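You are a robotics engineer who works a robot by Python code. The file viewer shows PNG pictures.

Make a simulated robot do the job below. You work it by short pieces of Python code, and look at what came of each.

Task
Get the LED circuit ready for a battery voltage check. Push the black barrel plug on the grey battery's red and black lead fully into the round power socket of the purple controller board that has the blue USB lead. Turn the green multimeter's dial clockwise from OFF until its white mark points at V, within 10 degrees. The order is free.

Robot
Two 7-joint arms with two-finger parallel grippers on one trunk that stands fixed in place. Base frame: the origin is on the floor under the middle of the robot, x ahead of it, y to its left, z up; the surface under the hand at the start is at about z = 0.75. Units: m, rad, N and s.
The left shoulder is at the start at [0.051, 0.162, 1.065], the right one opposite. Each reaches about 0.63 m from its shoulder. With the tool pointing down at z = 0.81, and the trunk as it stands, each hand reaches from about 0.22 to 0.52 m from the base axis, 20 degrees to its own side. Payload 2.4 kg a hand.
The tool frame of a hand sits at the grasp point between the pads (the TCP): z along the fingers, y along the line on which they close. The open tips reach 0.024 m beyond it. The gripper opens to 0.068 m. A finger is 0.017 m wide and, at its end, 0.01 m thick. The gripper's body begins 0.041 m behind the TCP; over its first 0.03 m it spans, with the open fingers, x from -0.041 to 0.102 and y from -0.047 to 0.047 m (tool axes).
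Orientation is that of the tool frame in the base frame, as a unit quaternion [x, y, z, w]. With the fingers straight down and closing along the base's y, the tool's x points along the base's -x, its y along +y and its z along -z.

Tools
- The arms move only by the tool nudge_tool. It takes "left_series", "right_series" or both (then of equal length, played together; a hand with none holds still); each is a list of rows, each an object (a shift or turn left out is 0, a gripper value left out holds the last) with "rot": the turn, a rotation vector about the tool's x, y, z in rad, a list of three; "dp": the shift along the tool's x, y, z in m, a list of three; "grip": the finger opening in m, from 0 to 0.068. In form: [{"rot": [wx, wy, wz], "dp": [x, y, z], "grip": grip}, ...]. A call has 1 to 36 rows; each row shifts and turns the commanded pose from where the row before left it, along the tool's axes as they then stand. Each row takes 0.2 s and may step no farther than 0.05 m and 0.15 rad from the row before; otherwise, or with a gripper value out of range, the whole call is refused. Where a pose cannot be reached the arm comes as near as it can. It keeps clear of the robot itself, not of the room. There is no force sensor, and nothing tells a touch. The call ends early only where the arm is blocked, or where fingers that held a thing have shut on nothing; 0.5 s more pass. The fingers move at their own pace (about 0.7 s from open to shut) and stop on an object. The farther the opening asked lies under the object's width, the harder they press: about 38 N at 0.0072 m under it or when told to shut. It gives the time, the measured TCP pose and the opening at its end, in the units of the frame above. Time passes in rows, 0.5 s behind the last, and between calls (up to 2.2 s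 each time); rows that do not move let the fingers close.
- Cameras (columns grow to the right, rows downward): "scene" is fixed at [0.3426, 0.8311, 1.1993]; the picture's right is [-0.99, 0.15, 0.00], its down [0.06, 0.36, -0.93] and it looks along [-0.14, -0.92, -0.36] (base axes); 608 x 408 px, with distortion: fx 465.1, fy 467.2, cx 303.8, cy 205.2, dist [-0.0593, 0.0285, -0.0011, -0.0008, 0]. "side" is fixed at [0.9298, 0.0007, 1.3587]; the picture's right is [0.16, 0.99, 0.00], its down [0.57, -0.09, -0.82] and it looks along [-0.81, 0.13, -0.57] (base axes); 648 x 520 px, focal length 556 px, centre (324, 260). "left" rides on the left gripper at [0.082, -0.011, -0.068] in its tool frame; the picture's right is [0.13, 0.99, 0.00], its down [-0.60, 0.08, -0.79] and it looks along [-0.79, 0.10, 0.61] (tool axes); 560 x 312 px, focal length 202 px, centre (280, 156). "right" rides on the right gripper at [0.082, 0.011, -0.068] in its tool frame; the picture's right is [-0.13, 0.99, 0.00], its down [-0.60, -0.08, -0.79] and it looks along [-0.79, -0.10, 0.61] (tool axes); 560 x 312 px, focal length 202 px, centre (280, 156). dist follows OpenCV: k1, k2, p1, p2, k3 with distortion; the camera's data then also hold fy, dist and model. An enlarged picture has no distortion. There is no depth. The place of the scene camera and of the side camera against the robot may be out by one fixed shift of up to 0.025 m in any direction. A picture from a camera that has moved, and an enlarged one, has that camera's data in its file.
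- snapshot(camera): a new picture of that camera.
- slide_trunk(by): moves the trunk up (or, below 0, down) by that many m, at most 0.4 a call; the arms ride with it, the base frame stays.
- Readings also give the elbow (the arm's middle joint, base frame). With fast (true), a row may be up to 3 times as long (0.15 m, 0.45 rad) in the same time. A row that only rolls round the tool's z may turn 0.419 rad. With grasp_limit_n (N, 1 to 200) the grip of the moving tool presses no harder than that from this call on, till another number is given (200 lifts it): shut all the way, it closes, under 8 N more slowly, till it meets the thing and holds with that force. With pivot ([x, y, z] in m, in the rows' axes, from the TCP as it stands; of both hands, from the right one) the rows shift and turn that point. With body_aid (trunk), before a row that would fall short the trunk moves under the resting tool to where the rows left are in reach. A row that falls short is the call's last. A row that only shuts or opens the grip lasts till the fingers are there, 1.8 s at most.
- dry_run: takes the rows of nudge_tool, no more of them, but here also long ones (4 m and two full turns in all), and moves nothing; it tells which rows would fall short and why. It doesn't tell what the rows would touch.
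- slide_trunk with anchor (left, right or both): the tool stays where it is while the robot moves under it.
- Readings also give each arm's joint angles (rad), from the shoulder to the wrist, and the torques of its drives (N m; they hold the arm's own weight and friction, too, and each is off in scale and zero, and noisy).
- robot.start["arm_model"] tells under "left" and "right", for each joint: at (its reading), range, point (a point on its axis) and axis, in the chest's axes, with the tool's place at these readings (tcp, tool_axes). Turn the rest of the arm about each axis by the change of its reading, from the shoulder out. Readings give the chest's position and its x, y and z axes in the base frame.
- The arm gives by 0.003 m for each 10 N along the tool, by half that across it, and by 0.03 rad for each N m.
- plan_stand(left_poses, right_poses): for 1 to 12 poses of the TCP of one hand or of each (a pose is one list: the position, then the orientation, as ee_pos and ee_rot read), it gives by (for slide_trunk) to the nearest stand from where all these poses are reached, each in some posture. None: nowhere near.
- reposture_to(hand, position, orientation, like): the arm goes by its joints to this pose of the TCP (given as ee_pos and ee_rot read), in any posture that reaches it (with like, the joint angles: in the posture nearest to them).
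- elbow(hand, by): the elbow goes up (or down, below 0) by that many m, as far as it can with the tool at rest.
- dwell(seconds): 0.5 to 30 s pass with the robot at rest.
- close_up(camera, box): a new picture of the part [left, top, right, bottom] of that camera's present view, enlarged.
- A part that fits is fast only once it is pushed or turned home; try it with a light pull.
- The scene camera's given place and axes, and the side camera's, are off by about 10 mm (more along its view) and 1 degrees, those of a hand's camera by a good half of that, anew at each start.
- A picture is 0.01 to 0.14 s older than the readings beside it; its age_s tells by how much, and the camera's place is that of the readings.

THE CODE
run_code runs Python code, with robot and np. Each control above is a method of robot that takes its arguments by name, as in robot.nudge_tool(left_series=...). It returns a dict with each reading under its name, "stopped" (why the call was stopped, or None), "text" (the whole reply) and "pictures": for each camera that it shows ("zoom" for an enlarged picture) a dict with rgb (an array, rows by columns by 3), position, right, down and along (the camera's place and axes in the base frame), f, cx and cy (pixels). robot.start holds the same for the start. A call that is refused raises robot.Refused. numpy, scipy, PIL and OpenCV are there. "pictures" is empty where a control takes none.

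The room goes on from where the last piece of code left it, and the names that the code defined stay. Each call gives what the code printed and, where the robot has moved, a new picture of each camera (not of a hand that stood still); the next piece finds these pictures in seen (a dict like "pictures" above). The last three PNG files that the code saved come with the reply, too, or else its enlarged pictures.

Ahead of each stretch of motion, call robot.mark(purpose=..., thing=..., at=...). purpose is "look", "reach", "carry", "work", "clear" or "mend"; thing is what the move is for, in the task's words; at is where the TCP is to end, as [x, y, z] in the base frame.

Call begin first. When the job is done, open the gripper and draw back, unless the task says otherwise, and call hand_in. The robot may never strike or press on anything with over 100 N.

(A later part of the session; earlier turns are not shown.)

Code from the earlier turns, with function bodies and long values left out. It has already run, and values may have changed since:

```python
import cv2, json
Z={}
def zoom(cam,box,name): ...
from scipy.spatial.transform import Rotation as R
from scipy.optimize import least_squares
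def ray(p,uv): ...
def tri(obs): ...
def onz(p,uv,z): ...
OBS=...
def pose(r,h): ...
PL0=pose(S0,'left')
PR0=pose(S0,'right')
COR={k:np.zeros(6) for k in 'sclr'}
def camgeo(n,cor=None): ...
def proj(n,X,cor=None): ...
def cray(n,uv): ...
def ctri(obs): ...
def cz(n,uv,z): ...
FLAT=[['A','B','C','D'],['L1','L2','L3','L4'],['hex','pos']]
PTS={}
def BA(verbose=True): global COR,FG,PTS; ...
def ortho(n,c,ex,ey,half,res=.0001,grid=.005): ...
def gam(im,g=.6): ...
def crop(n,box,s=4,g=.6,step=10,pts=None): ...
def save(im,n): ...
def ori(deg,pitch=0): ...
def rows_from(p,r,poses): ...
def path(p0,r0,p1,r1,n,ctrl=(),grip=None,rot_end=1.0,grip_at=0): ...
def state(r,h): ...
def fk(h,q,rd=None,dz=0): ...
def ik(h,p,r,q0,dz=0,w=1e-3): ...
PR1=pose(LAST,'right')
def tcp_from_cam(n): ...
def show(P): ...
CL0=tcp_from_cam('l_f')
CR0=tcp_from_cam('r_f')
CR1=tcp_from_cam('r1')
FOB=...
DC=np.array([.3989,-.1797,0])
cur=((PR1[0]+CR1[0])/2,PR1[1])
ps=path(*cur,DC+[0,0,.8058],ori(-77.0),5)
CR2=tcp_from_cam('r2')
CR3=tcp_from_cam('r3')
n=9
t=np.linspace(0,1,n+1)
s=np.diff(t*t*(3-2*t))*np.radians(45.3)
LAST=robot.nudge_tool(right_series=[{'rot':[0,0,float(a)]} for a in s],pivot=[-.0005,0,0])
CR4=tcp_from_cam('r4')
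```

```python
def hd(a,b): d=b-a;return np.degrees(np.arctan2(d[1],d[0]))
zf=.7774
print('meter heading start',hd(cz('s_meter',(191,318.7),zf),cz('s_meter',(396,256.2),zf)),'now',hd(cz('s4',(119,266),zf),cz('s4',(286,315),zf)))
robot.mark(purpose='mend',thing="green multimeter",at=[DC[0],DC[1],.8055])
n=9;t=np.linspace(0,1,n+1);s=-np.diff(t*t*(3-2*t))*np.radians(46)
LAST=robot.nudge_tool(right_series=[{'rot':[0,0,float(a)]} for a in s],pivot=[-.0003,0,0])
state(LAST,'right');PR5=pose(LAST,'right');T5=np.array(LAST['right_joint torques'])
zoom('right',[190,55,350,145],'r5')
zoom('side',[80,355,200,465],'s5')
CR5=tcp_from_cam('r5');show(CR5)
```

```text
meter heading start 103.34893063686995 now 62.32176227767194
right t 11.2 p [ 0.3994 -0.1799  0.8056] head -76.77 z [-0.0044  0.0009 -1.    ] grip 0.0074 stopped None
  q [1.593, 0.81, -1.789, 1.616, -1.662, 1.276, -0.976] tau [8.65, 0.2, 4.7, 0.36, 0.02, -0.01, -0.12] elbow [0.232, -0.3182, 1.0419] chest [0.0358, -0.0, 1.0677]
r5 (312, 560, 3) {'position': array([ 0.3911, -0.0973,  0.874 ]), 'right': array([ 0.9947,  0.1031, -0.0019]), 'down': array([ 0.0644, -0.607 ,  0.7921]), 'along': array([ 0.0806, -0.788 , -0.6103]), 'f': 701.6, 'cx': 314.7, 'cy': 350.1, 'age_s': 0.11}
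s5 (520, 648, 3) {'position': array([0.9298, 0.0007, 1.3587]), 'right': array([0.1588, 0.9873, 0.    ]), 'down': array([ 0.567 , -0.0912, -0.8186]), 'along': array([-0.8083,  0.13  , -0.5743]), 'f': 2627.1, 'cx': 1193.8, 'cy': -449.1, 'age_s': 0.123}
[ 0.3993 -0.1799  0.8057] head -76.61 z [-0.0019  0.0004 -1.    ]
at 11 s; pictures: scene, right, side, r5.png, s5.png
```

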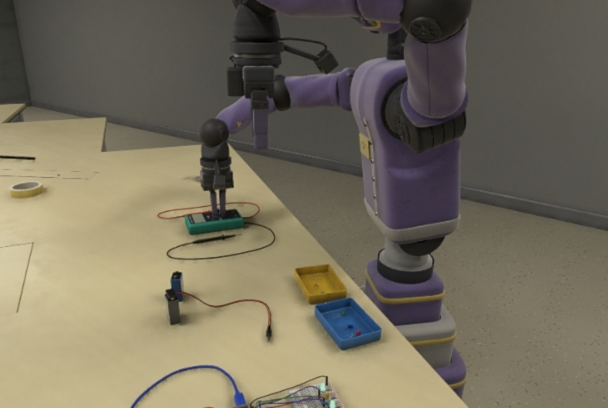

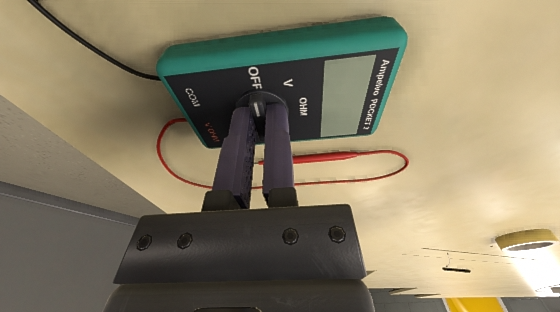

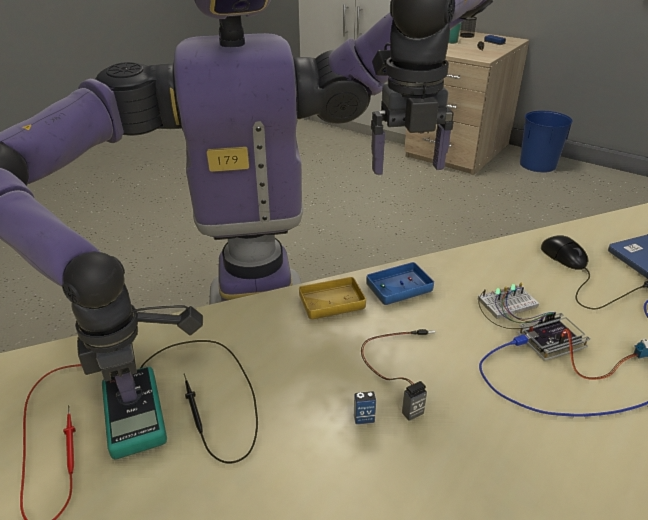

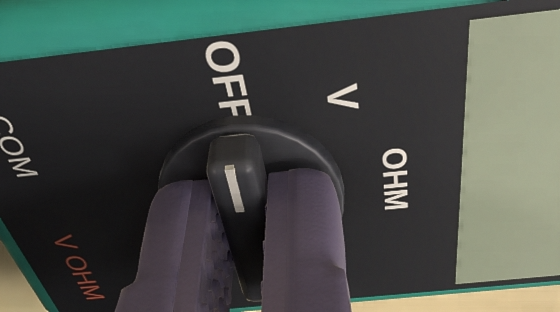

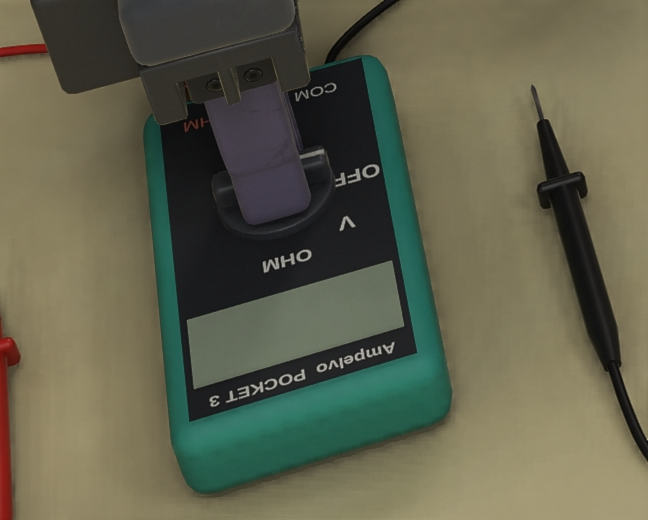

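```python
def force(h,rd,tau0):
    q=np.array(rd[h+'_joint angles']);p,r,pts,axs=fk(h,q,rd)
    J=np.cross(axs,p-pts)
    return np.linalg.lstsq(J,np.array(rd[h+'_joint torques'])-tau0,rcond=None)[0]
robot.mark(purpose='work',thing="green multimeter's dial",at=[DC[0],DC[1],.8045])
n=4;t=np.linspace(0,1,n+1);s=np.diff(t*t*(3-2*t))*np.radians(18)
LAST=robot.nudge_tool(right_series=[{'dp':[0,0,.002]},{'dp':[0,0,.002]},{'dp':[0,0,.001]}]+[{'rot':[0,0,float(a)]} for a in s],grasp_limit_n=25)
state(LAST,'right');print(force('right',LAST,T5))
zoom('right',[190,55,350,145],'r6')
zoom('side',[80,355,200,465],'s6')
CR6=tcp_from_cam('r6');show(CR6)
```

```text
right t 12.9 p [ 0.3994 -0.1801  0.8059] head -94.62 z [ 0.0043  0.0012 -1.    ] grip 0.0075 stopped None
  q [1.58, 0.812, -1.773, 1.616, -1.676, 1.281, -0.663] tau [3.86, -0.37, 2.0, 0.55, 0.16, -0.46, -0.01] elbow [0.2332, -0.318, 1.0367] chest [0.0351, 0.0014, 1.0667]
[  0.7556   1.9083 -13.9781]
r6 (312, 560, 3) {'position': array([ 0.4165, -0.0987,  0.8733]), 'right': array([ 0.9781, -0.2079,  0.0059]), 'down': array([-0.1314, -0.5957,  0.7924]), 'along': array([-0.1612, -0.7758, -0.6101]), 'f': 701.6, 'cx': 314.7, 'cy': 350.1, 'age_s': 0.104}
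s6 (520, 648, 3) {'position': array([0.9298, 0.0007, 1.3587]), 'right': array([0.1588, 0.9873, 0.    ]), 'down': array([ 0.567 , -0.0912, -0.8186]), 'along': array([-0.8083,  0.13  , -0.5743]), 'f': 2627.1, 'cx': 1193.8, 'cy': -449.1, 'age_s': 0.117}
[ 0.3994 -0.1799  0.8051] head -94.53 z [ 0.0058 -0.001  -1.    ]
at 13 s; pictures: scene, right, side, r6.png, s6.png
```

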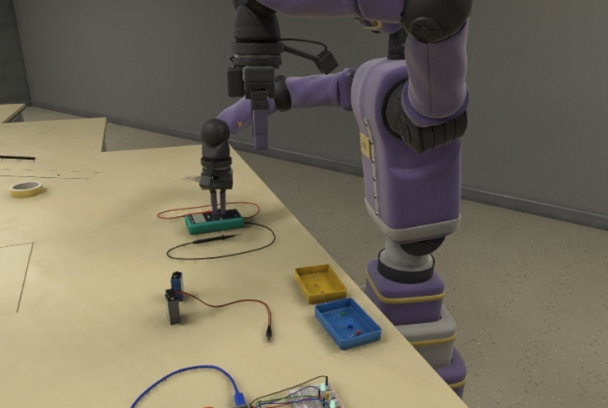

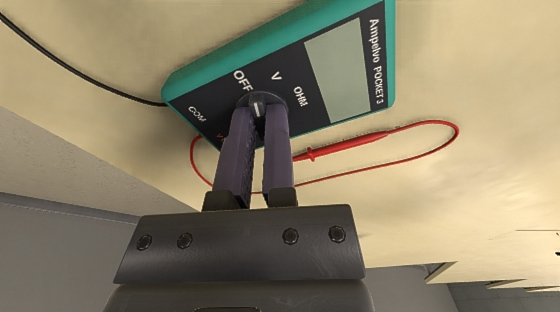

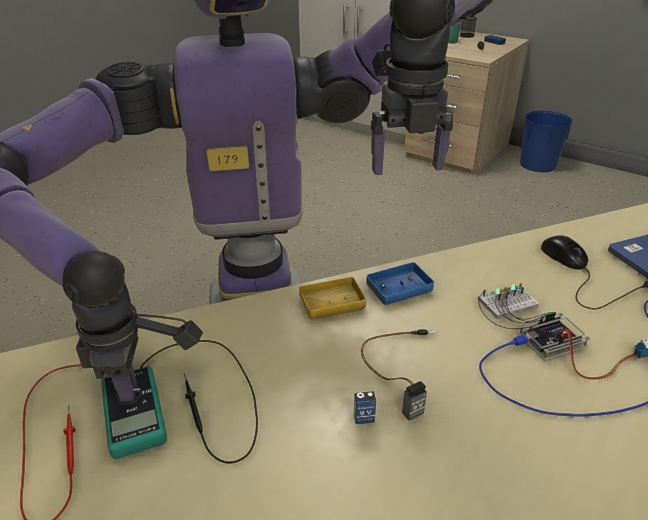

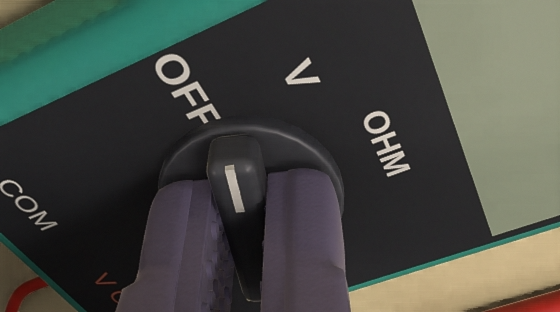

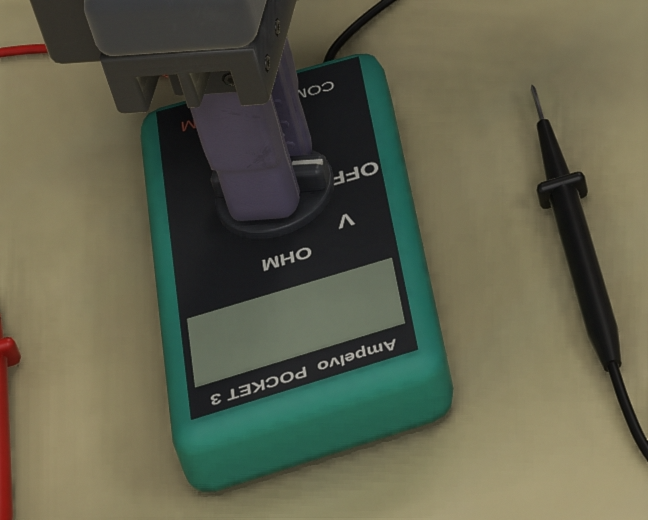

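```python
mh=hd(cz('s6',(187.5,319),zf),cz('s6',(392,257.5),zf));print('meter',mh)
rem=(-94.55+180)-(mh-.4-45);print('remaining',rem)
robot.mark(purpose='work',thing="green multimeter's dial",at=[DC[0],DC[1],.805])
n=6;t=np.linspace(0,1,n+1);s=np.diff(t*t*(3-2*t))*np.radians(rem)
LAST=robot.nudge_tool(right_series=[{'rot':[0,0,float(a)]} for a in s])
state(LAST,'right');print(force('right',LAST,T5))
zoom('right',[190,55,350,145],'r7')
zoom('side',[80,355,200,465],'s7')
CR7=tcp_from_cam('r7');show(CR7)
```

```text
meter 103.03737206984653
remaining 27.812627930153482
right t 14.3 p [ 0.3995 -0.1801  0.8059] head -122.10 z [ 0.0054 -0.0016 -1.    ] grip 0.0075 stopped None
  q [1.56, 0.815, -1.745, 1.618, -1.689, 1.299, -0.18] tau [4.63, 0.19, 2.54, 0.68, 0.2, -0.26, -0.03] elbow [0.2305, -0.3207, 1.033] chest [0.0355, 0.0015, 1.0667]
[ -0.9123   0.8102 -10.267 ]
r7 (312, 560, 3) {'position': array([ 0.4515, -0.1156,  0.8755]), 'right': array([ 0.7715, -0.6362,  0.0035]), 'down': array([-0.3901, -0.4687,  0.7925]), 'along': array([-0.5026, -0.6128, -0.6098]), 'f': 701.6, 'cx': 314.7, 'cy': 350.1, 'age_s': 0.099}
s7 (520, 648, 3) {'position': array([0.9298, 0.0007, 1.3587]), 'right': array([0.1588, 0.9873, 0.    ]), 'down': array([ 0.567 , -0.0912, -0.8186]), 'along': array([-0.8083,  0.13  , -0.5743]), 'f': 2627.1, 'cx': 1193.8, 'cy': -449.1, 'age_s': 0.112}
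[ 0.3987 -0.1797  0.8073] head -122.04 z [ 0.0026 -0.0023 -1.    ]
at 14 s; pictures: scene, right, side, r7.png, s7.png
```

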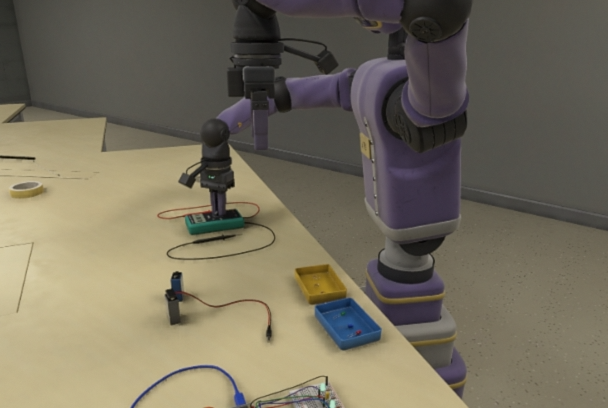

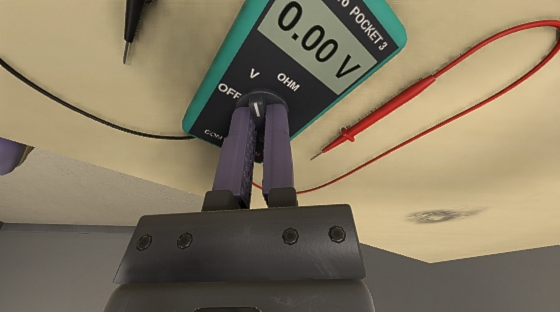

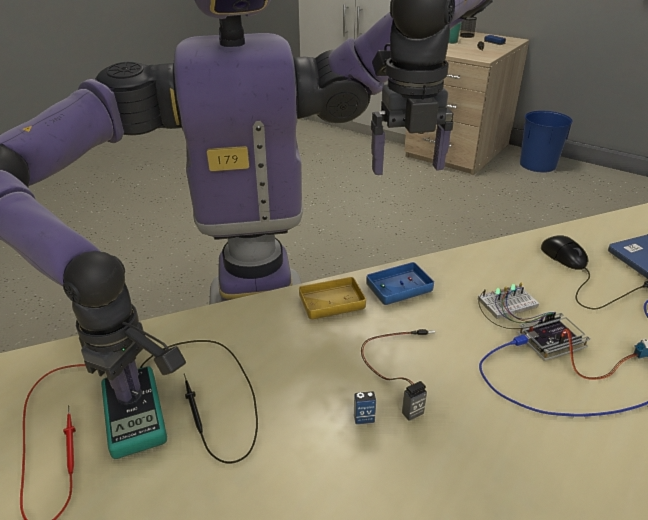

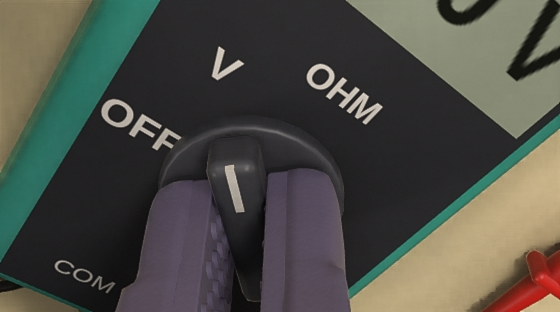

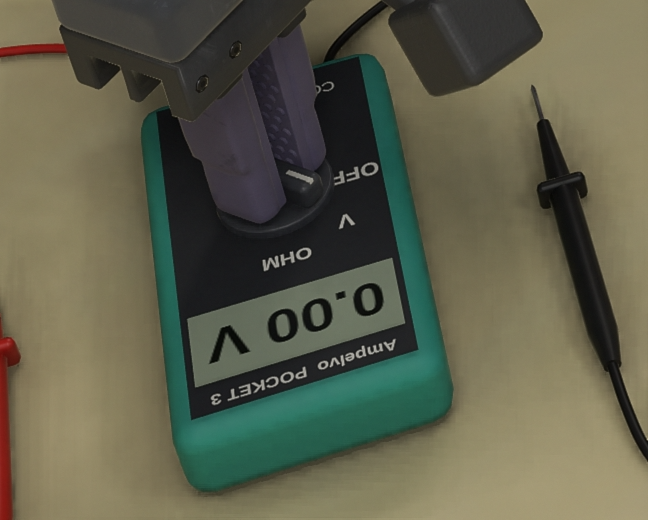

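```python
robot.mark(purpose='clear',thing="green multimeter's dial",at=[DC[0],DC[1],.93])
n=7;t=np.linspace(0,1,n+1);s=np.diff(t*t*(3-2*t))*.125
LAST=robot.nudge_tool(right_series=[{'dp':[0,0,-.0045]},{'grip':.026}]+[{'dp':[0,0,-float(a)]} for a in s])
state(LAST,'right')
zoom('side',[80,355,200,465],'s8')
zoom('right',[190,0,350,90],'r8')
```

```text
right t 17.0 p [ 0.3984 -0.1793  0.9327] head -122.10 z [ 0.0027 -0.0008 -1.    ] grip 0.0264 stopped None
  q [1.857, 0.857, -1.641, 1.696, -1.47, 1.602, -0.171] tau [7.95, -1.05, 4.51, -0.49, -0.06, -0.06, -0.05] elbow [0.2257, -0.3282, 1.0884] chest [0.0372, 0.0002, 1.0671]
s8 (520, 648, 3) {'position': array([0.9298, 0.0007, 1.3587]), 'right': array([0.1588, 0.9873, 0.    ]), 'down': array([ 0.567 , -0.0912, -0.8186]), 'along': array([-0.8083,  0.13  , -0.5743]), 'f': 2627.1, 'cx': 1193.8, 'cy': -449.1, 'age_s': 0.103}
r8 (312, 560, 3) {'position': array([ 0.4513, -0.1146,  1.001 ]), 'right': array([ 0.7697, -0.6384,  0.0046]), 'down': array([-0.3926, -0.4677,  0.7919]), 'along': array([-0.5034, -0.6114, -0.6106]), 'f': 701.6, 'cx': 314.7, 'cy': 540.8, 'age_s': 0.123}
at 17 s; pictures: scene, right, side, s8.png, r8.png
```

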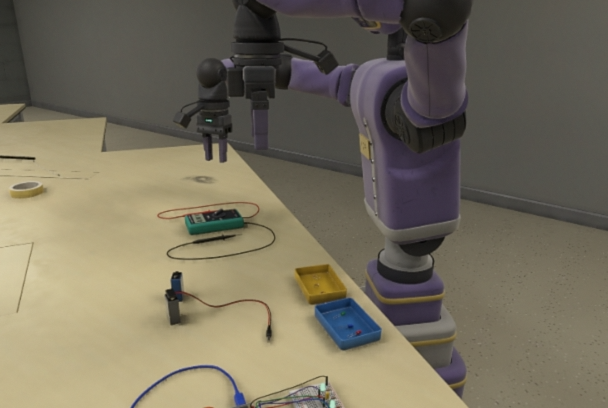

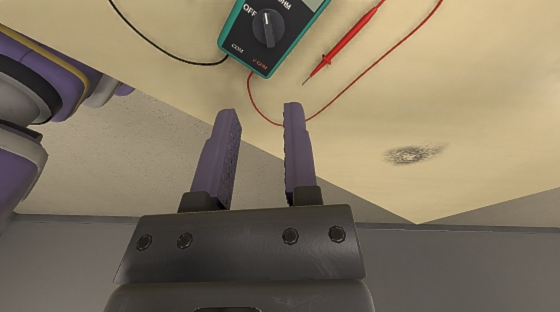

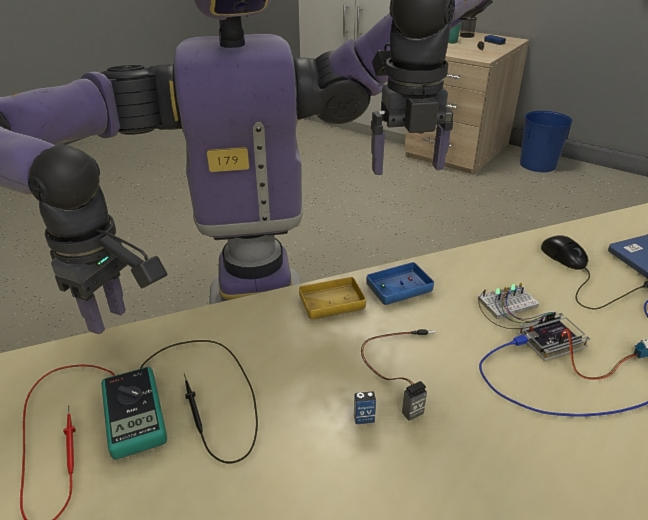

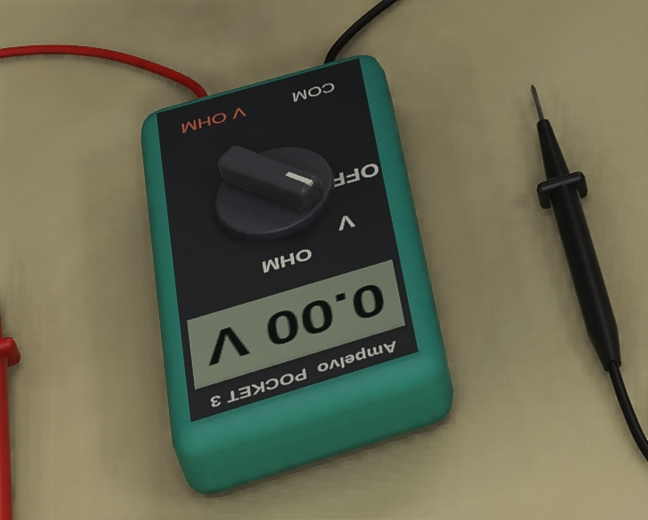

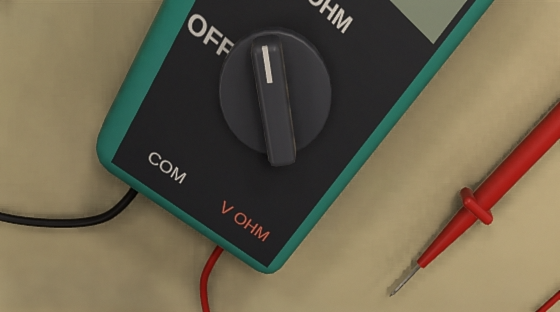

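```python
a=cz('s8',(287,174),.789);b=cz('s8',(312.5,183),.789);u=(b-a)/np.linalg.norm(b-a);c=a-.007*u
print('mark',hd(a,b),hd(cz('r8',(269.5,83),.789),cz('r8',(264.5,46),.789)),'V from centre',hd(c,cz('s8',(346.5,222),.777)))
for pitch in (30,50,65):
    for hh in (60,101):
        r=ori(hh,-pitch);tip=np.array([.392,.40,.76]);p=tip-r.apply([0,0,.02])
        print(pitch,hh,r.apply([0,0,1]),robot.plan_stand(right_poses=[list(p)+list(r.as_quat())])['text'])
zt=PTS['tip'][2]
for uv in [(482,211),(440,212.3),(405,212.8),(370,214),(338,215.7)]: print(cz('s_plug',uv,zt))
for uv in [(293,349),(296,292),(299,246)]: print(cz('c_plug',uv,zt))
print(ctri([('s_board',(232.3,342)),('l_board',(178,194))]),hd(PTS['A'],PTS['B']),hd(PTS['D'],PTS['C']))
w=[cz('s_plug',uv,z) for uv,z in [((338,216),.753),((200,230),.752),((100,252),.751),((55,285),.751),((42,335),.751),((60,390),.751),((120,455),.755),((200,495),.77),((280,490),.792),((350,520),.799)]]
print('lead',np.linalg.norm(np.diff(w,axis=0),axis=1).sum(),w[-1])
zoom('left',[365,35,425,69],'l_sock')
save(crop('l_sock',(100,60,400,312),4,step=20),'o1')
```

```text
mark 58.33951825922782 56.42374827569141 V from centre 57.799494324312484
30 60 [ 0.25   0.433 -0.866] by: None
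30 101 [-0.0954  0.4908 -0.866 ] by: None
50 60 [ 0.383   0.6634 -0.6428] by: None
50 101 [-0.1462  0.752  -0.6428] by: None
65 60 [ 0.4532  0.7849 -0.4226] by: None
65 101 [-0.1729  0.8897 -0.4226] by: None
[0.3226 0.2719 0.7533]
[0.3212 0.2609 0.7533]
[0.3198 0.2518 0.7533]
[0.3187 0.2427 0.7533]
[0.3179 0.2342 0.7533]
[0.3225 0.2718 0.7533]
[0.3201 0.2514 0.7533]
[0.3179 0.2341 0.7533]
(array([0.3904, 0.4099, 0.7591]), [0.1, 0.1]) 101.37934045055611 101.31669453480995
lead 0.23701317425135765 [0.4599 0.1908 0.799 ]
l_sock (312, 560, 3) {'position': array([0.2403, 0.1926, 1.1331]), 'right': array([-0.1305,  0.9915, -0.0013]), 'down': array([0.6047, 0.0806, 0.7924]), 'along': array([ 0.7857,  0.1027, -0.61  ]), 'f': 1857.1, 'cx': -775.3, 'cy': 1110.4, 'age_s': 0.123}
at 17 s; pictures: scene, side, l_sock.png, o1.png
```

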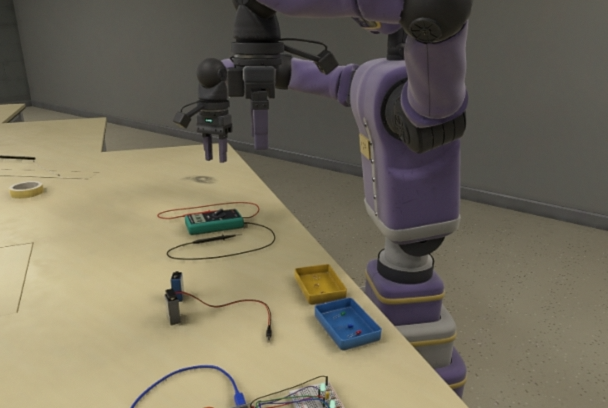

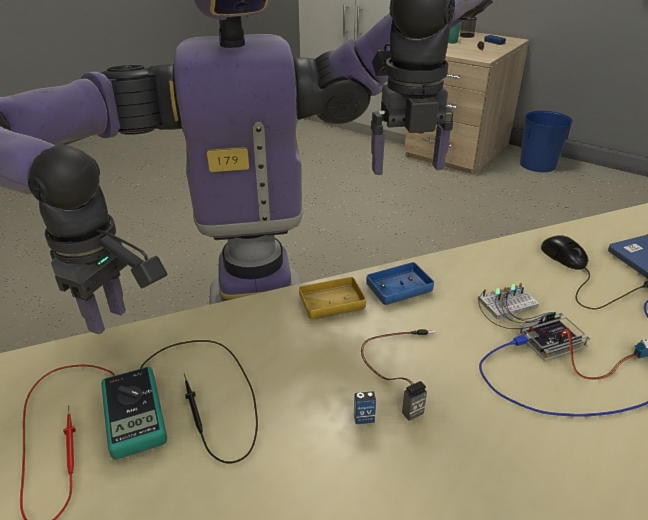

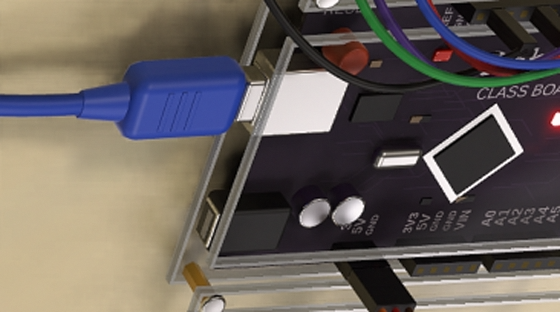

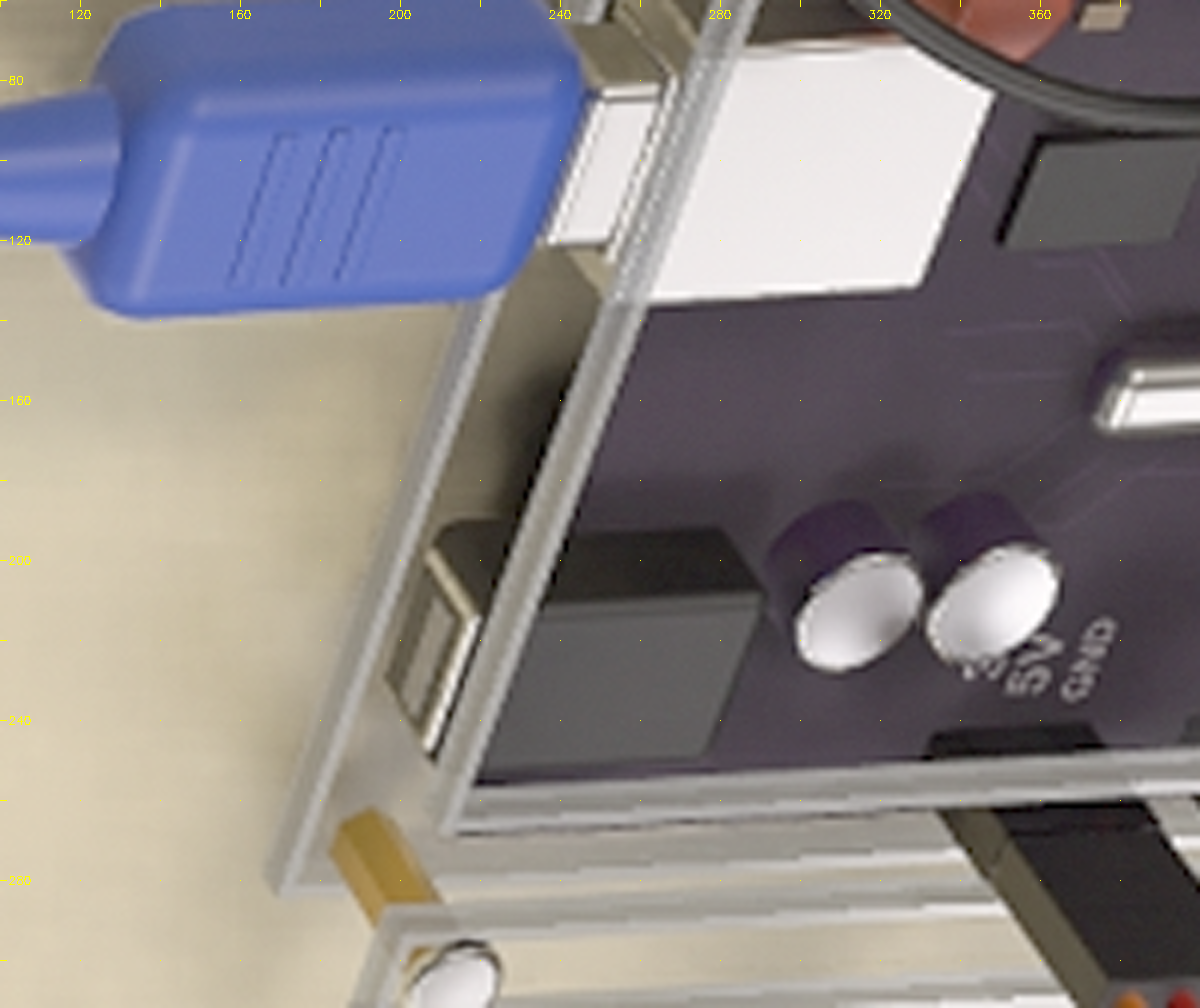

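```python
PH=82.9;pu=np.array([np.cos(np.radians(PH)),np.sin(np.radians(PH)),0])
G=np.array([.3200,.2517,0])-.0015*pu
q0=np.array(LAST['left_joint angles'])
for seed in ([1.25,1.27,-1.26,2.04,1.40,-1.53,2.18],[1.0,1.25,-.9,2.04,1.40,-1.65,2.18],[1.5,1.3,-1.5,2.04,1.40,-1.5,2.18]):
    q1,e=ik('left',G+[0,0,.885],ori(PH),np.array(seed));print(q1,e)
    for t in np.linspace(0,1,7):
        p,r,pts,_=fk('left',q0+(q1-q0)*t);print('   ',p,r.apply([0,0,1]),pts[3])
```

```text
[ 1.3296  1.2752 -1.2062  2.0577  1.4831 -1.6289  2.2077] 1.0460717263335783e-06
    [0.3185 0.2024 1.0671] [ 0.0025  0.0004 -1.    ] [0.1324 0.3242 1.2231]
    [0.3051 0.2785 1.056 ] [ 0.0548  0.0142 -0.9984] [0.0896 0.3563 1.2013]
    [0.287  0.3255 1.0228] [ 0.0606 -0.0192 -0.998 ] [0.0621 0.3808 1.1638]
    [0.2786 0.3388 0.977 ] [ 0.0408 -0.0741 -0.9964] [0.0552 0.396  1.1194]
    [0.2844 0.3231 0.9328] [ 0.0094 -0.1109 -0.9938] [0.0695 0.4012 1.0782]
    [0.3003 0.289  0.9009] [-0.0143 -0.0926 -0.9956] [0.1011 0.3966 1.0498]
    [0.3198 0.2502 0.885 ] [ 0. -0. -1.] [0.142  0.3833 1.0404]
[ 1.0593  1.2254 -0.8825  2.0578  1.4262 -1.7332  2.1955] 9.569653931785546e-07
    [0.3185 0.2024 1.0671] [ 0.0025  0.0004 -1.    ] [0.1324 0.3242 1.2231]
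    [0.3065 0.274  1.0547] [ 0.0444  0.0176 -0.9989] [0.0951 0.3568 1.199 ]
    [0.2901 0.3197 1.0229] [ 0.0439 -0.0028 -0.999 ] [0.0707 0.3813 1.1614]
    [0.2813 0.3358 0.9796] [ 0.0217 -0.0423 -0.9989] [0.0637 0.3963 1.117 ]
    [0.2851 0.3245 0.9364] [-0.0063 -0.0714 -0.9974] [0.0752 0.4009 1.0735]
    [0.2997 0.2929 0.9032] [-0.0218 -0.0621 -0.9978] [0.1031 0.3952 1.0389]
    [0.3198 0.2502 0.885 ] [ 0. -0. -1.] [0.142  0.3798 1.019 ]
[ 1.5472  1.2903 -1.4582  2.0577  1.5192 -1.5611  2.2124] 9.044536860910279e-07
    [0.3185 0.2024 1.0671] [ 0.0025  0.0004 -1.    ] [0.1324 0.3242 1.2231]
    [0.3037 0.2826 1.0569] [ 0.0632  0.0095 -0.998 ] [0.085  0.3566 1.2022]
    [0.2841 0.3302 1.0218] [ 0.0745 -0.0372 -0.9965] [0.0552 0.3812 1.1634]
    [0.2765 0.3404 0.9733] [ 0.0566 -0.1066 -0.9927] [0.049  0.3964 1.1178]
    [0.2845 0.32   0.9285] [ 0.0215 -0.1492 -0.9886] [0.0664 0.4014 1.078 ]
    [0.3014 0.284  0.8984] [-0.0092 -0.1207 -0.9926] [0.101  0.3969 1.0548]
    [0.3198 0.2502 0.885 ] [ 0.  0. -1.] [0.1424 0.3842 1.0545]
at 17 s; pictures: none, as the robot has not moved
```

```python
robot.mark(purpose='reach',thing="black barrel plug",at=[G[0],G[1],.86])
q1,e=ik('left',G+[0,0,.86],ori(PH),np.array([1.1,1.25,-1.1,2.04,1.40,-1.6,2.18]))
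LAST=robot.reposture_to(hand='left',position=(G+[0,0,.86]).tolist(),orientation=ori(PH).as_quat().tolist(),like=q1.tolist())
state(LAST,'left');PL1=pose(LAST,'left')
Z['l1']=robot.snapshot(camera='left')['pictures']['left']
CL1=tcp_from_cam('l1');show(CL1)
```

```text
left t 20.4 p [0.3203 0.2505 0.8608] head 82.87 z [ 0.0013 -0.0015 -1.    ] grip 0.0683 stopped None
  q [1.087, 1.26, -1.021, 2.072, 1.395, -1.618, 2.203] tau [5.77, 2.89, 3.45, 0.57, 0.06, 0.06, -0.05] elbow [0.136, 0.3831, 1.0211] chest [0.0359, 0.0006, 1.0667]
[0.3183 0.2509 0.8611] head 82.79 z [ 0.0012  0.0003 -1.    ]
at 20 s; pictures: scene, left, side
```

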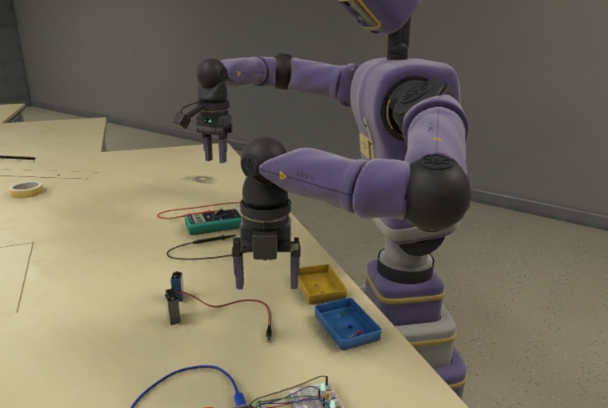

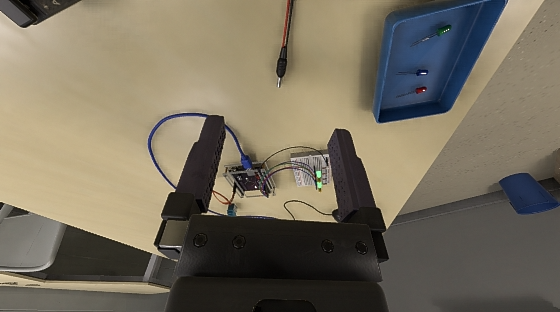

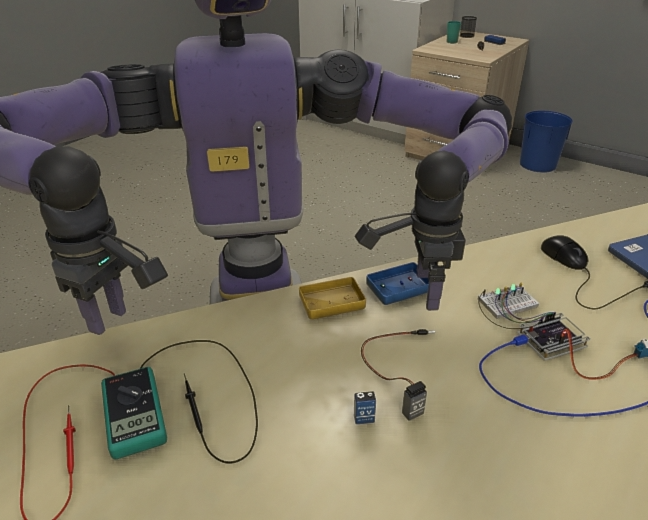

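```python
def zq(cam,box,name):
    Z[name]=robot.close_up(camera=cam,box=box)['pictures']['zoom'];return Z[name]
zq('left',[236,40,330,92],'l1p');zq('left',[205,150,299,202],'l1b')
zq('left',[170,105,264,157],'l1fa');zq('left',[295,118,389,170],'l1fb')
zq('scene',[200,260,335,350],'c9');zq('side',[380,265,488,352],'s9')
for n in ('l1','l1p','l1b','l1fa'): show(tcp_from_cam(n))
save(np.vstack([crop('l1b',(90,0,450,300),3,step=20)]),'o1')
save(np.hstack([crop('l1p',(210,20,340,312),3,step=10),crop('l1fa',(220,20,350,312),3,step=10),crop('l1fb',(170,20,300,312),3,step=10)]),'o2')
save(crop('c9',(130,80,480,390),3,step=20),'o3')
```

```text
[0.3183 0.2509 0.8611] head 82.79 z [ 0.0012  0.0003 -1.    ]
[0.3183 0.2509 0.8611] head 82.79 z [ 0.0012  0.0003 -1.    ]
[0.3183 0.2509 0.8611] head 82.79 z [ 0.0012  0.0003 -1.    ]
[0.3183 0.2509 0.8611] head 82.79 z [ 0.0012  0.0003 -1.    ]
at 20 s; pictures: o1.png, o2.png, o3.png
```

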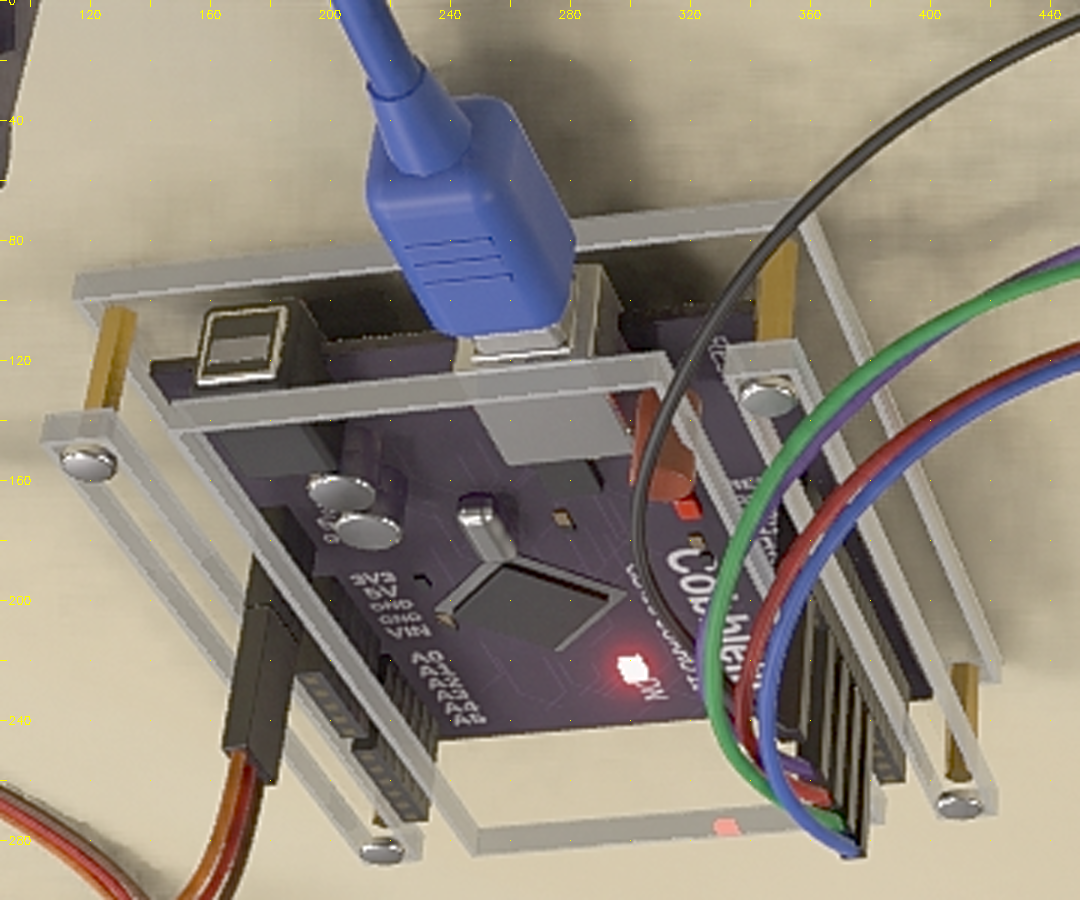

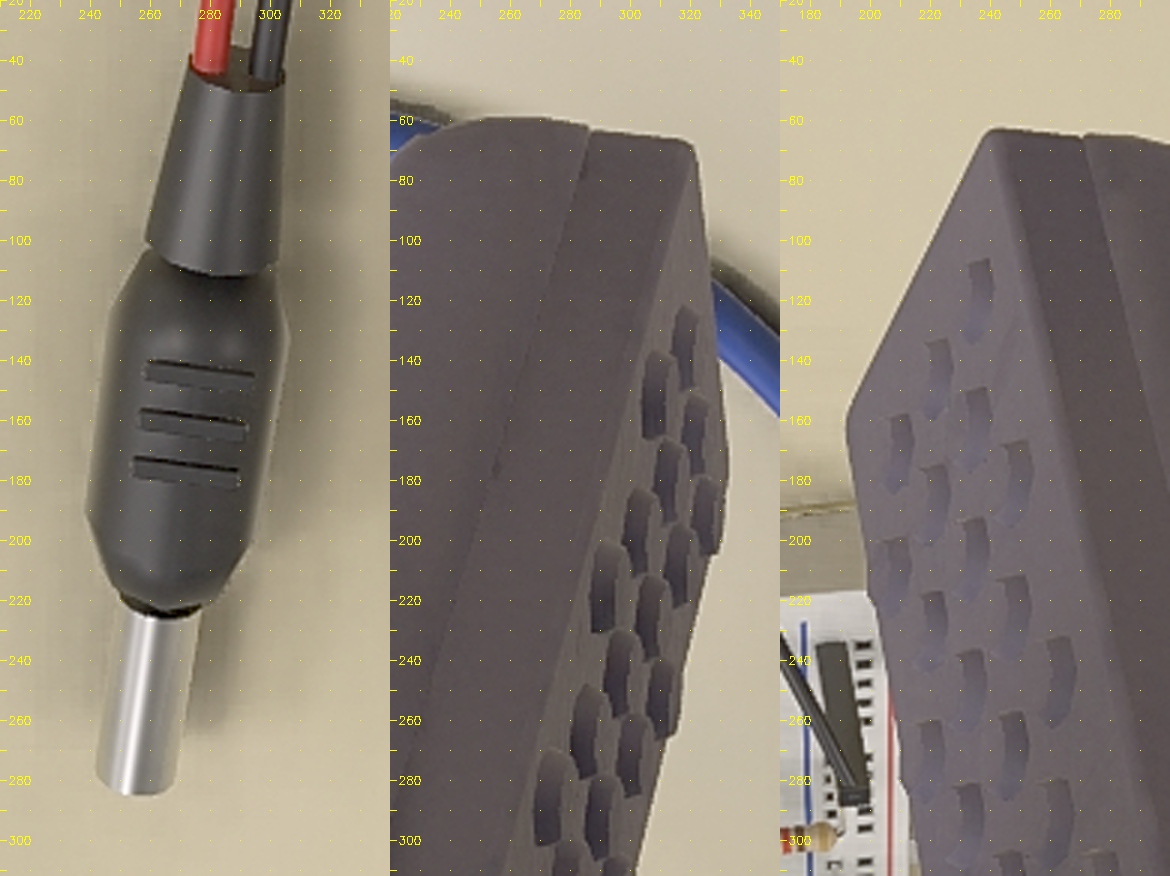

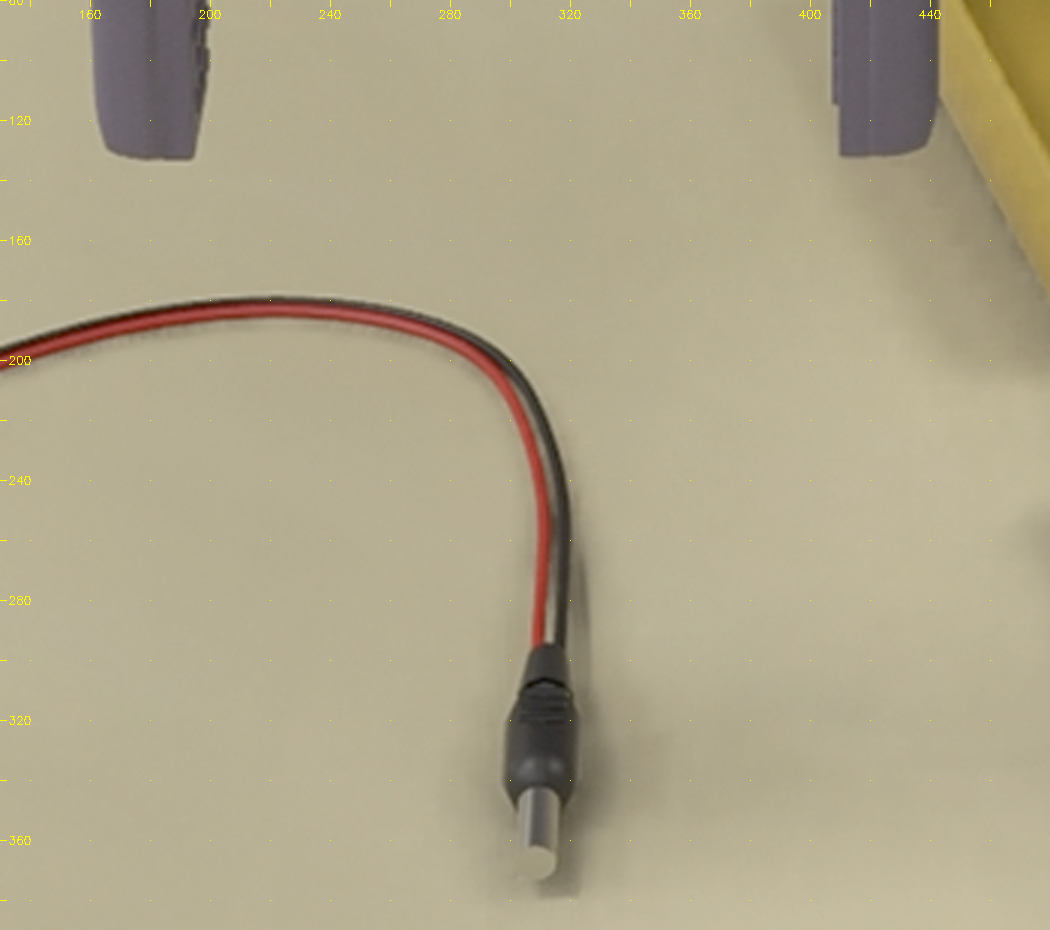

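```python
def mount(k):
    s=1 if k=='l' else -1
    ri=np.array([s*.130,.9915,0]);al=np.array([-.7858,s*.1030,.6099])
    return np.array([.0823,-s*.0110,-.0682]),R.from_matrix(np.stack([ri,np.cross(al,ri),al],1)).as_matrix()
MNT={k:mount(k) for k in 'lr'}
POSE={};OF={}
def avg(*Ps): return np.mean([P[0] for P in Ps],0),R.concatenate([P[1] for P in Ps]).mean()
def addpose(key,names,*Ps):
    P=avg(*Ps);POSE[key]=(P[0],P[1].as_matrix(),len(Ps));COR.setdefault(key,np.zeros(6))
    for n in names: OF[n]=key
def rv(v): return cv2.Rodrigues(np.asarray(v,float))[0]
def getpose(key,cor=None):
    p,M,_=POSE[key];c=(cor or COR)[key];return p+c[:3],rv(c[3:])@M
def camgeo(n,cor=None):
    p=Z[n];c=(cor or COR)[n[0]]
    if n in OF:
        t,T=getpose(OF[n],cor);o=t+T@MNT[n[0]][0];M=T@MNT[n[0]][1]
    else: o=p['position'];M=np.stack([p['right'],p['down'],p['along']],1)
    return o+M@c[:3],M@rv(c[3:]),p
addpose('L0',['l_f','l_board','l_batt'],PL0,CL0);addpose('L0b',['l_sock'],tcp_from_cam('l_sock'))
addpose('R0',['r_f','r_meter','r_batt'],PR0,CR0);addpose('R1',['r1','r1b'],PR1,CR1)
addpose('L1',['l1','l1p','l1b','l1fa','l1fb'],PL1,CL1)
FOB=[(f[0],f[1],'L0' if f[2] is CL0 else 'R0' if f[2] is CR0 else 'R1')+f[3:] for f in FOB if f[0]!='l_f']
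FOB+=[('l1fa',(322,67.3),'L1',1,-1,.034,0,.0001),('l1fa',(333.3,179.3),'L1',-1,-1,.034,0,.0003),('l1fb',(239.3,62.7),'L1',1,1,.034,0,.0001),('l1fb',(191.7,160.7),'L1',-1,1,.034,0,.0003),
('c9',(194.7,133.3),'L1',-1,-1,.034,0,.0002),('c9',(409.7,132),'L1',-1,1,.034,0,.0002)]
OBS['A']+=[('l1b',(346,132.3))];OBS['B']+=[('l1b',(409.7,268.7))];OBS['C']+=[('l1b',(217.3,284.3))];OBS['D']+=[('l1b',(119.7,155)),('l_sock',(214.5,306))]
OBS['sTU']=[('s_board',(226,322)),('l1b',(182.3,126)),('l_sock',(217.5,214.5))]
OBS['sTD']=[('s_board',(243.8,341.2)),('l1b',(155,128)),('l_sock',(207,248))]
OBS['sBD']=[('s_board',(237.6,361.4)),('l1b',(158.3,103.7)),('l_sock',(196.5,229.5))]
OBS['sBU']=[('s_board',(220,343.2)),('l1b',(186,101.3)),('l_sock',(206.5,198))]
OBS['tip']=[('s_plug',(480.8,211.4)),('c_plug',(293,349)),('c9',(309.7,367.7)),('l1p',(255.2,278.7))]
OBS['rib']=[('s_plug',(396,200.4)),('c9',(311,315.7)),('l1p',(274.3,160.3))]
OBS['tail']=[('s_plug',(338,215.7)),('l1p',(289,43))]
FLAT+=[['sTU','sTD'],['sBU','sBD']]
def BA(show_keys=None):
    global COR,PTS,FG
    keys=list(OBS);ck=list('sclr')+list(POSE);nc=6*len(ck)
    x0=np.concatenate([COR[k] for k in ck]+[FG]+[ctri(OBS[k])[0] for k in keys])
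    def unpack(x):
        return {k:x[6*i:6*i+6] for i,k in enumerate(ck)},x[nc:nc+3],{k:x[nc+3+3*i:nc+6+3*i] for i,k in enumerate(keys)}
    def res(x):
        cor,fg,P=unpack(x);out=[];cache={}
        def e(n,uv,X,sig):
            if n not in cache: cache[n]=camgeo(n,cor)
            o,M,p=cache[n];v=(X-o)@M
            return np.array([p['cx']+p['f']*v[0]/v[2]-uv[0],p['cy']+p['f']*v[1]/v[2]-uv[1]])/np.hypot(.8,sig*p['f']/v[2])
        for k in 'sc': out+=[cor[k][:3]/.018,cor[k][3:]/.015]
        for k in 'lr': out+=[cor[k][:3]/.006,cor[k][3:]/.009]
        for k in POSE: w=np.sqrt(POSE[k][2]);out+=[cor[k][:3]/.0006*w,cor[k][3:]/.0014*w]
        out.append(fg/.0005)
        for k in keys:
            for n,uv in OBS[k]: out.append(e(n,uv,P[k],.00008))
        for n,uv,key,sx,sy,h,ey,sig in FOB:
            p,M=getpose(key,cor);out.append(e(n,uv,p+M@[sx*(.0085+fg[0]),sy*(h+ey+fg[1]),.024+fg[2]],sig))
        for g in FLAT:
            z=np.array([P[k][2] for k in g]);out.append((z-z.mean())/.0002)
        return np.concatenate(out)
    s=least_squares(res,x0,loss='soft_l1',f_scale=2,x_scale=.001,max_nfev=25)
    COR,FG,PTS=unpack(s.x)
    print('cost',s.cost,len(s.fun),len(s.x),'FG',FG)
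    for k in ck: print(k,COR[k])
    for k in (show_keys or keys): print(k,PTS[k],ctri(OBS[k])[1])
BA()
SK=np.mean([PTS[k] for k in ('sTU','sTD','sBU','sBD')],0);print('socket',SK,hd(PTS['A'],PTS['B']),hd(PTS['D'],PTS['C']),'plug',hd(PTS['tail'],PTS['tip']))
print('table',ctri([('s_batt',(373,343)),('r_batt',(288,120))]),ctri([('s_batt',(504,345)),('c_batt',(277,380))]),ctri([('s_board',(268,413)),('l1b',(115.5,91.5))]))
```

```text
cost 44.33488846188078 265 120 FG [-0.0004  0.0007 -0.    ]
s [ 0.0006  0.0145 -0.0009  0.0039 -0.0046  0.0046]
c [-0.0159  0.011  -0.0128  0.0022  0.0027 -0.0119]
l [ 0.0009 -0.0064 -0.0097  0.001  -0.0013 -0.0119]
r [0.0093 0.0008 0.0034 0.0025 0.0108 0.0002]
L0 [ 0.     -0.0003  0.0006  0.     -0.0003  0.0001]
L0b [-0.0001 -0.0001 -0.     -0.0002  0.0002 -0.0001]
R0 [ 0.0001  0.0005 -0.0002 -0.      0.0001  0.0005]
R1 [-0.0002 -0.0001 -0.     -0.0001 -0.0001 -0.0004]
L1 [ 0.0001 -0.     -0.0003 -0.0002  0.0001  0.    ]
hex [0.4654 0.1192 0.7974] [0.13, 0.14, 0.05, 0.14]
pos [0.466  0.132  0.7974] [0.21, 0.03, 0.01, 0.23]
snap [0.4674 0.1923 0.8017] [0.32, 0.34, 0.15, 0.35]
A [0.3428 0.404  0.7683] [0.15, 0.06, 0.11]
B [0.3281 0.4759 0.7684] [0.18, 0.15, 0.03]
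C [0.3857 0.488  0.7684] [0.11, 0.18, 0.15]
D [0.4004 0.4162 0.7684] [0.15, 0.14, 0.14, 0.15]
L1 [ 0.4402 -0.1969  0.7769] [0.34, 0.52, 0.16, 0.13]
L2 [ 0.4275 -0.1445  0.7768] [0.67, 1.14, 0.55, 0.44]
L3 [ 0.4509 -0.1388  0.777 ] [0.2, 0.44, 0.09, 0.25]
L4 [ 0.4634 -0.1914  0.7769] [0.34, 0.7, 0.25, 0.5]
V [ 0.4118 -0.1584  0.7767] [0.25, 0.44, 0.21, 0.18]
tip [0.3209 0.2718 0.7543] [0.16, 0.17, 0.36, 0.14]
m_in [ 0.3972 -0.1725  0.7888] [0.16, 0.23, 0.13, 0.4]
m_out [ 0.3954 -0.1646  0.7887] [0.11, 0.12, 0.15]
sTU [0.3846 0.4094 0.7635] [0.11, 0.24, 0.23]
sTD [0.3914 0.411  0.7633] [0.13, 0.06, 0.08]
sBD [0.3914 0.4109 0.7561] [0.1, 0.31, 0.24]
sBU [0.3847 0.4094 0.7562] [0.08, 0.24, 0.23]
rib [0.3181 0.2492 0.7586] [0.18, 0.12, 0.13]
tail [0.3164 0.2344 0.7542] [0.0, 0.0]
socket [0.388  0.4102 0.7598] 101.56681326512569 101.56548040616096 plug 83.17805083489368
table (array([0.4654, 0.1784, 0.7501]), [0.41, 0.41]) (array([0.4708, 0.2067, 0.75  ]), [0.05, 0.05]) (array([0.4042, 0.4137, 0.7505]), [0.02, 0.02])
at 20 s; pictures: none, as the robot has not moved
```

```python
CMD=(G+[0,0,.86],ori(PH))
PH=83.1;pu=np.array([np.cos(np.radians(PH)),np.sin(np.radians(PH)),0])
G=PTS['tip']-.0218*pu;G[2]=0
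tgt=(G+[0,0,.7765],ori(PH))
robot.mark(purpose='reach',thing="black barrel plug",at=[G[0],G[1],.775])
LAST=robot.nudge_tool(left_series=rows_from(*CMD,path(*CMD,*tgt,9,grip=.022)));CMD=tgt
state(LAST,'left');PL2=pose(LAST,'left')
zq('left',[233,105,327,157],'l2');zq('scene',[225,290,315,350],'c10');zq('side',[375,285,483,372],'s10')
CL2=tcp_from_cam('l2');show(CL2);addpose('L2',['l2'],PL2,CL2)
save(crop('l2',(60,0,500,312),2.5,step=20),'o1');save(crop('c10',(150,180,450,400),3.5,step=20),'o2');save(crop('s10',(170,200,410,380),4,step=20),'o3')
```

```text
left t 22.7 p [0.3176 0.2492 0.7762] head 82.87 z [-0.0002 -0.0028 -1.    ] grip 0.0225 stopped None
  q [0.895, 1.187, -1.122, 1.951, 1.194, -1.389, 2.178] tau [5.6, 3.93, 3.35, 1.38, 0.09, 0.03, 0.01] elbow [0.1357, 0.3748, 0.9926] chest [0.0359, 0.0006, 1.0667]
[0.3162 0.2509 0.7755] head 82.89 z [-0.0013 -0.0026 -1.    ]
at 23 s; pictures: scene, left, side, o1.png, o2.png, o3.png
```

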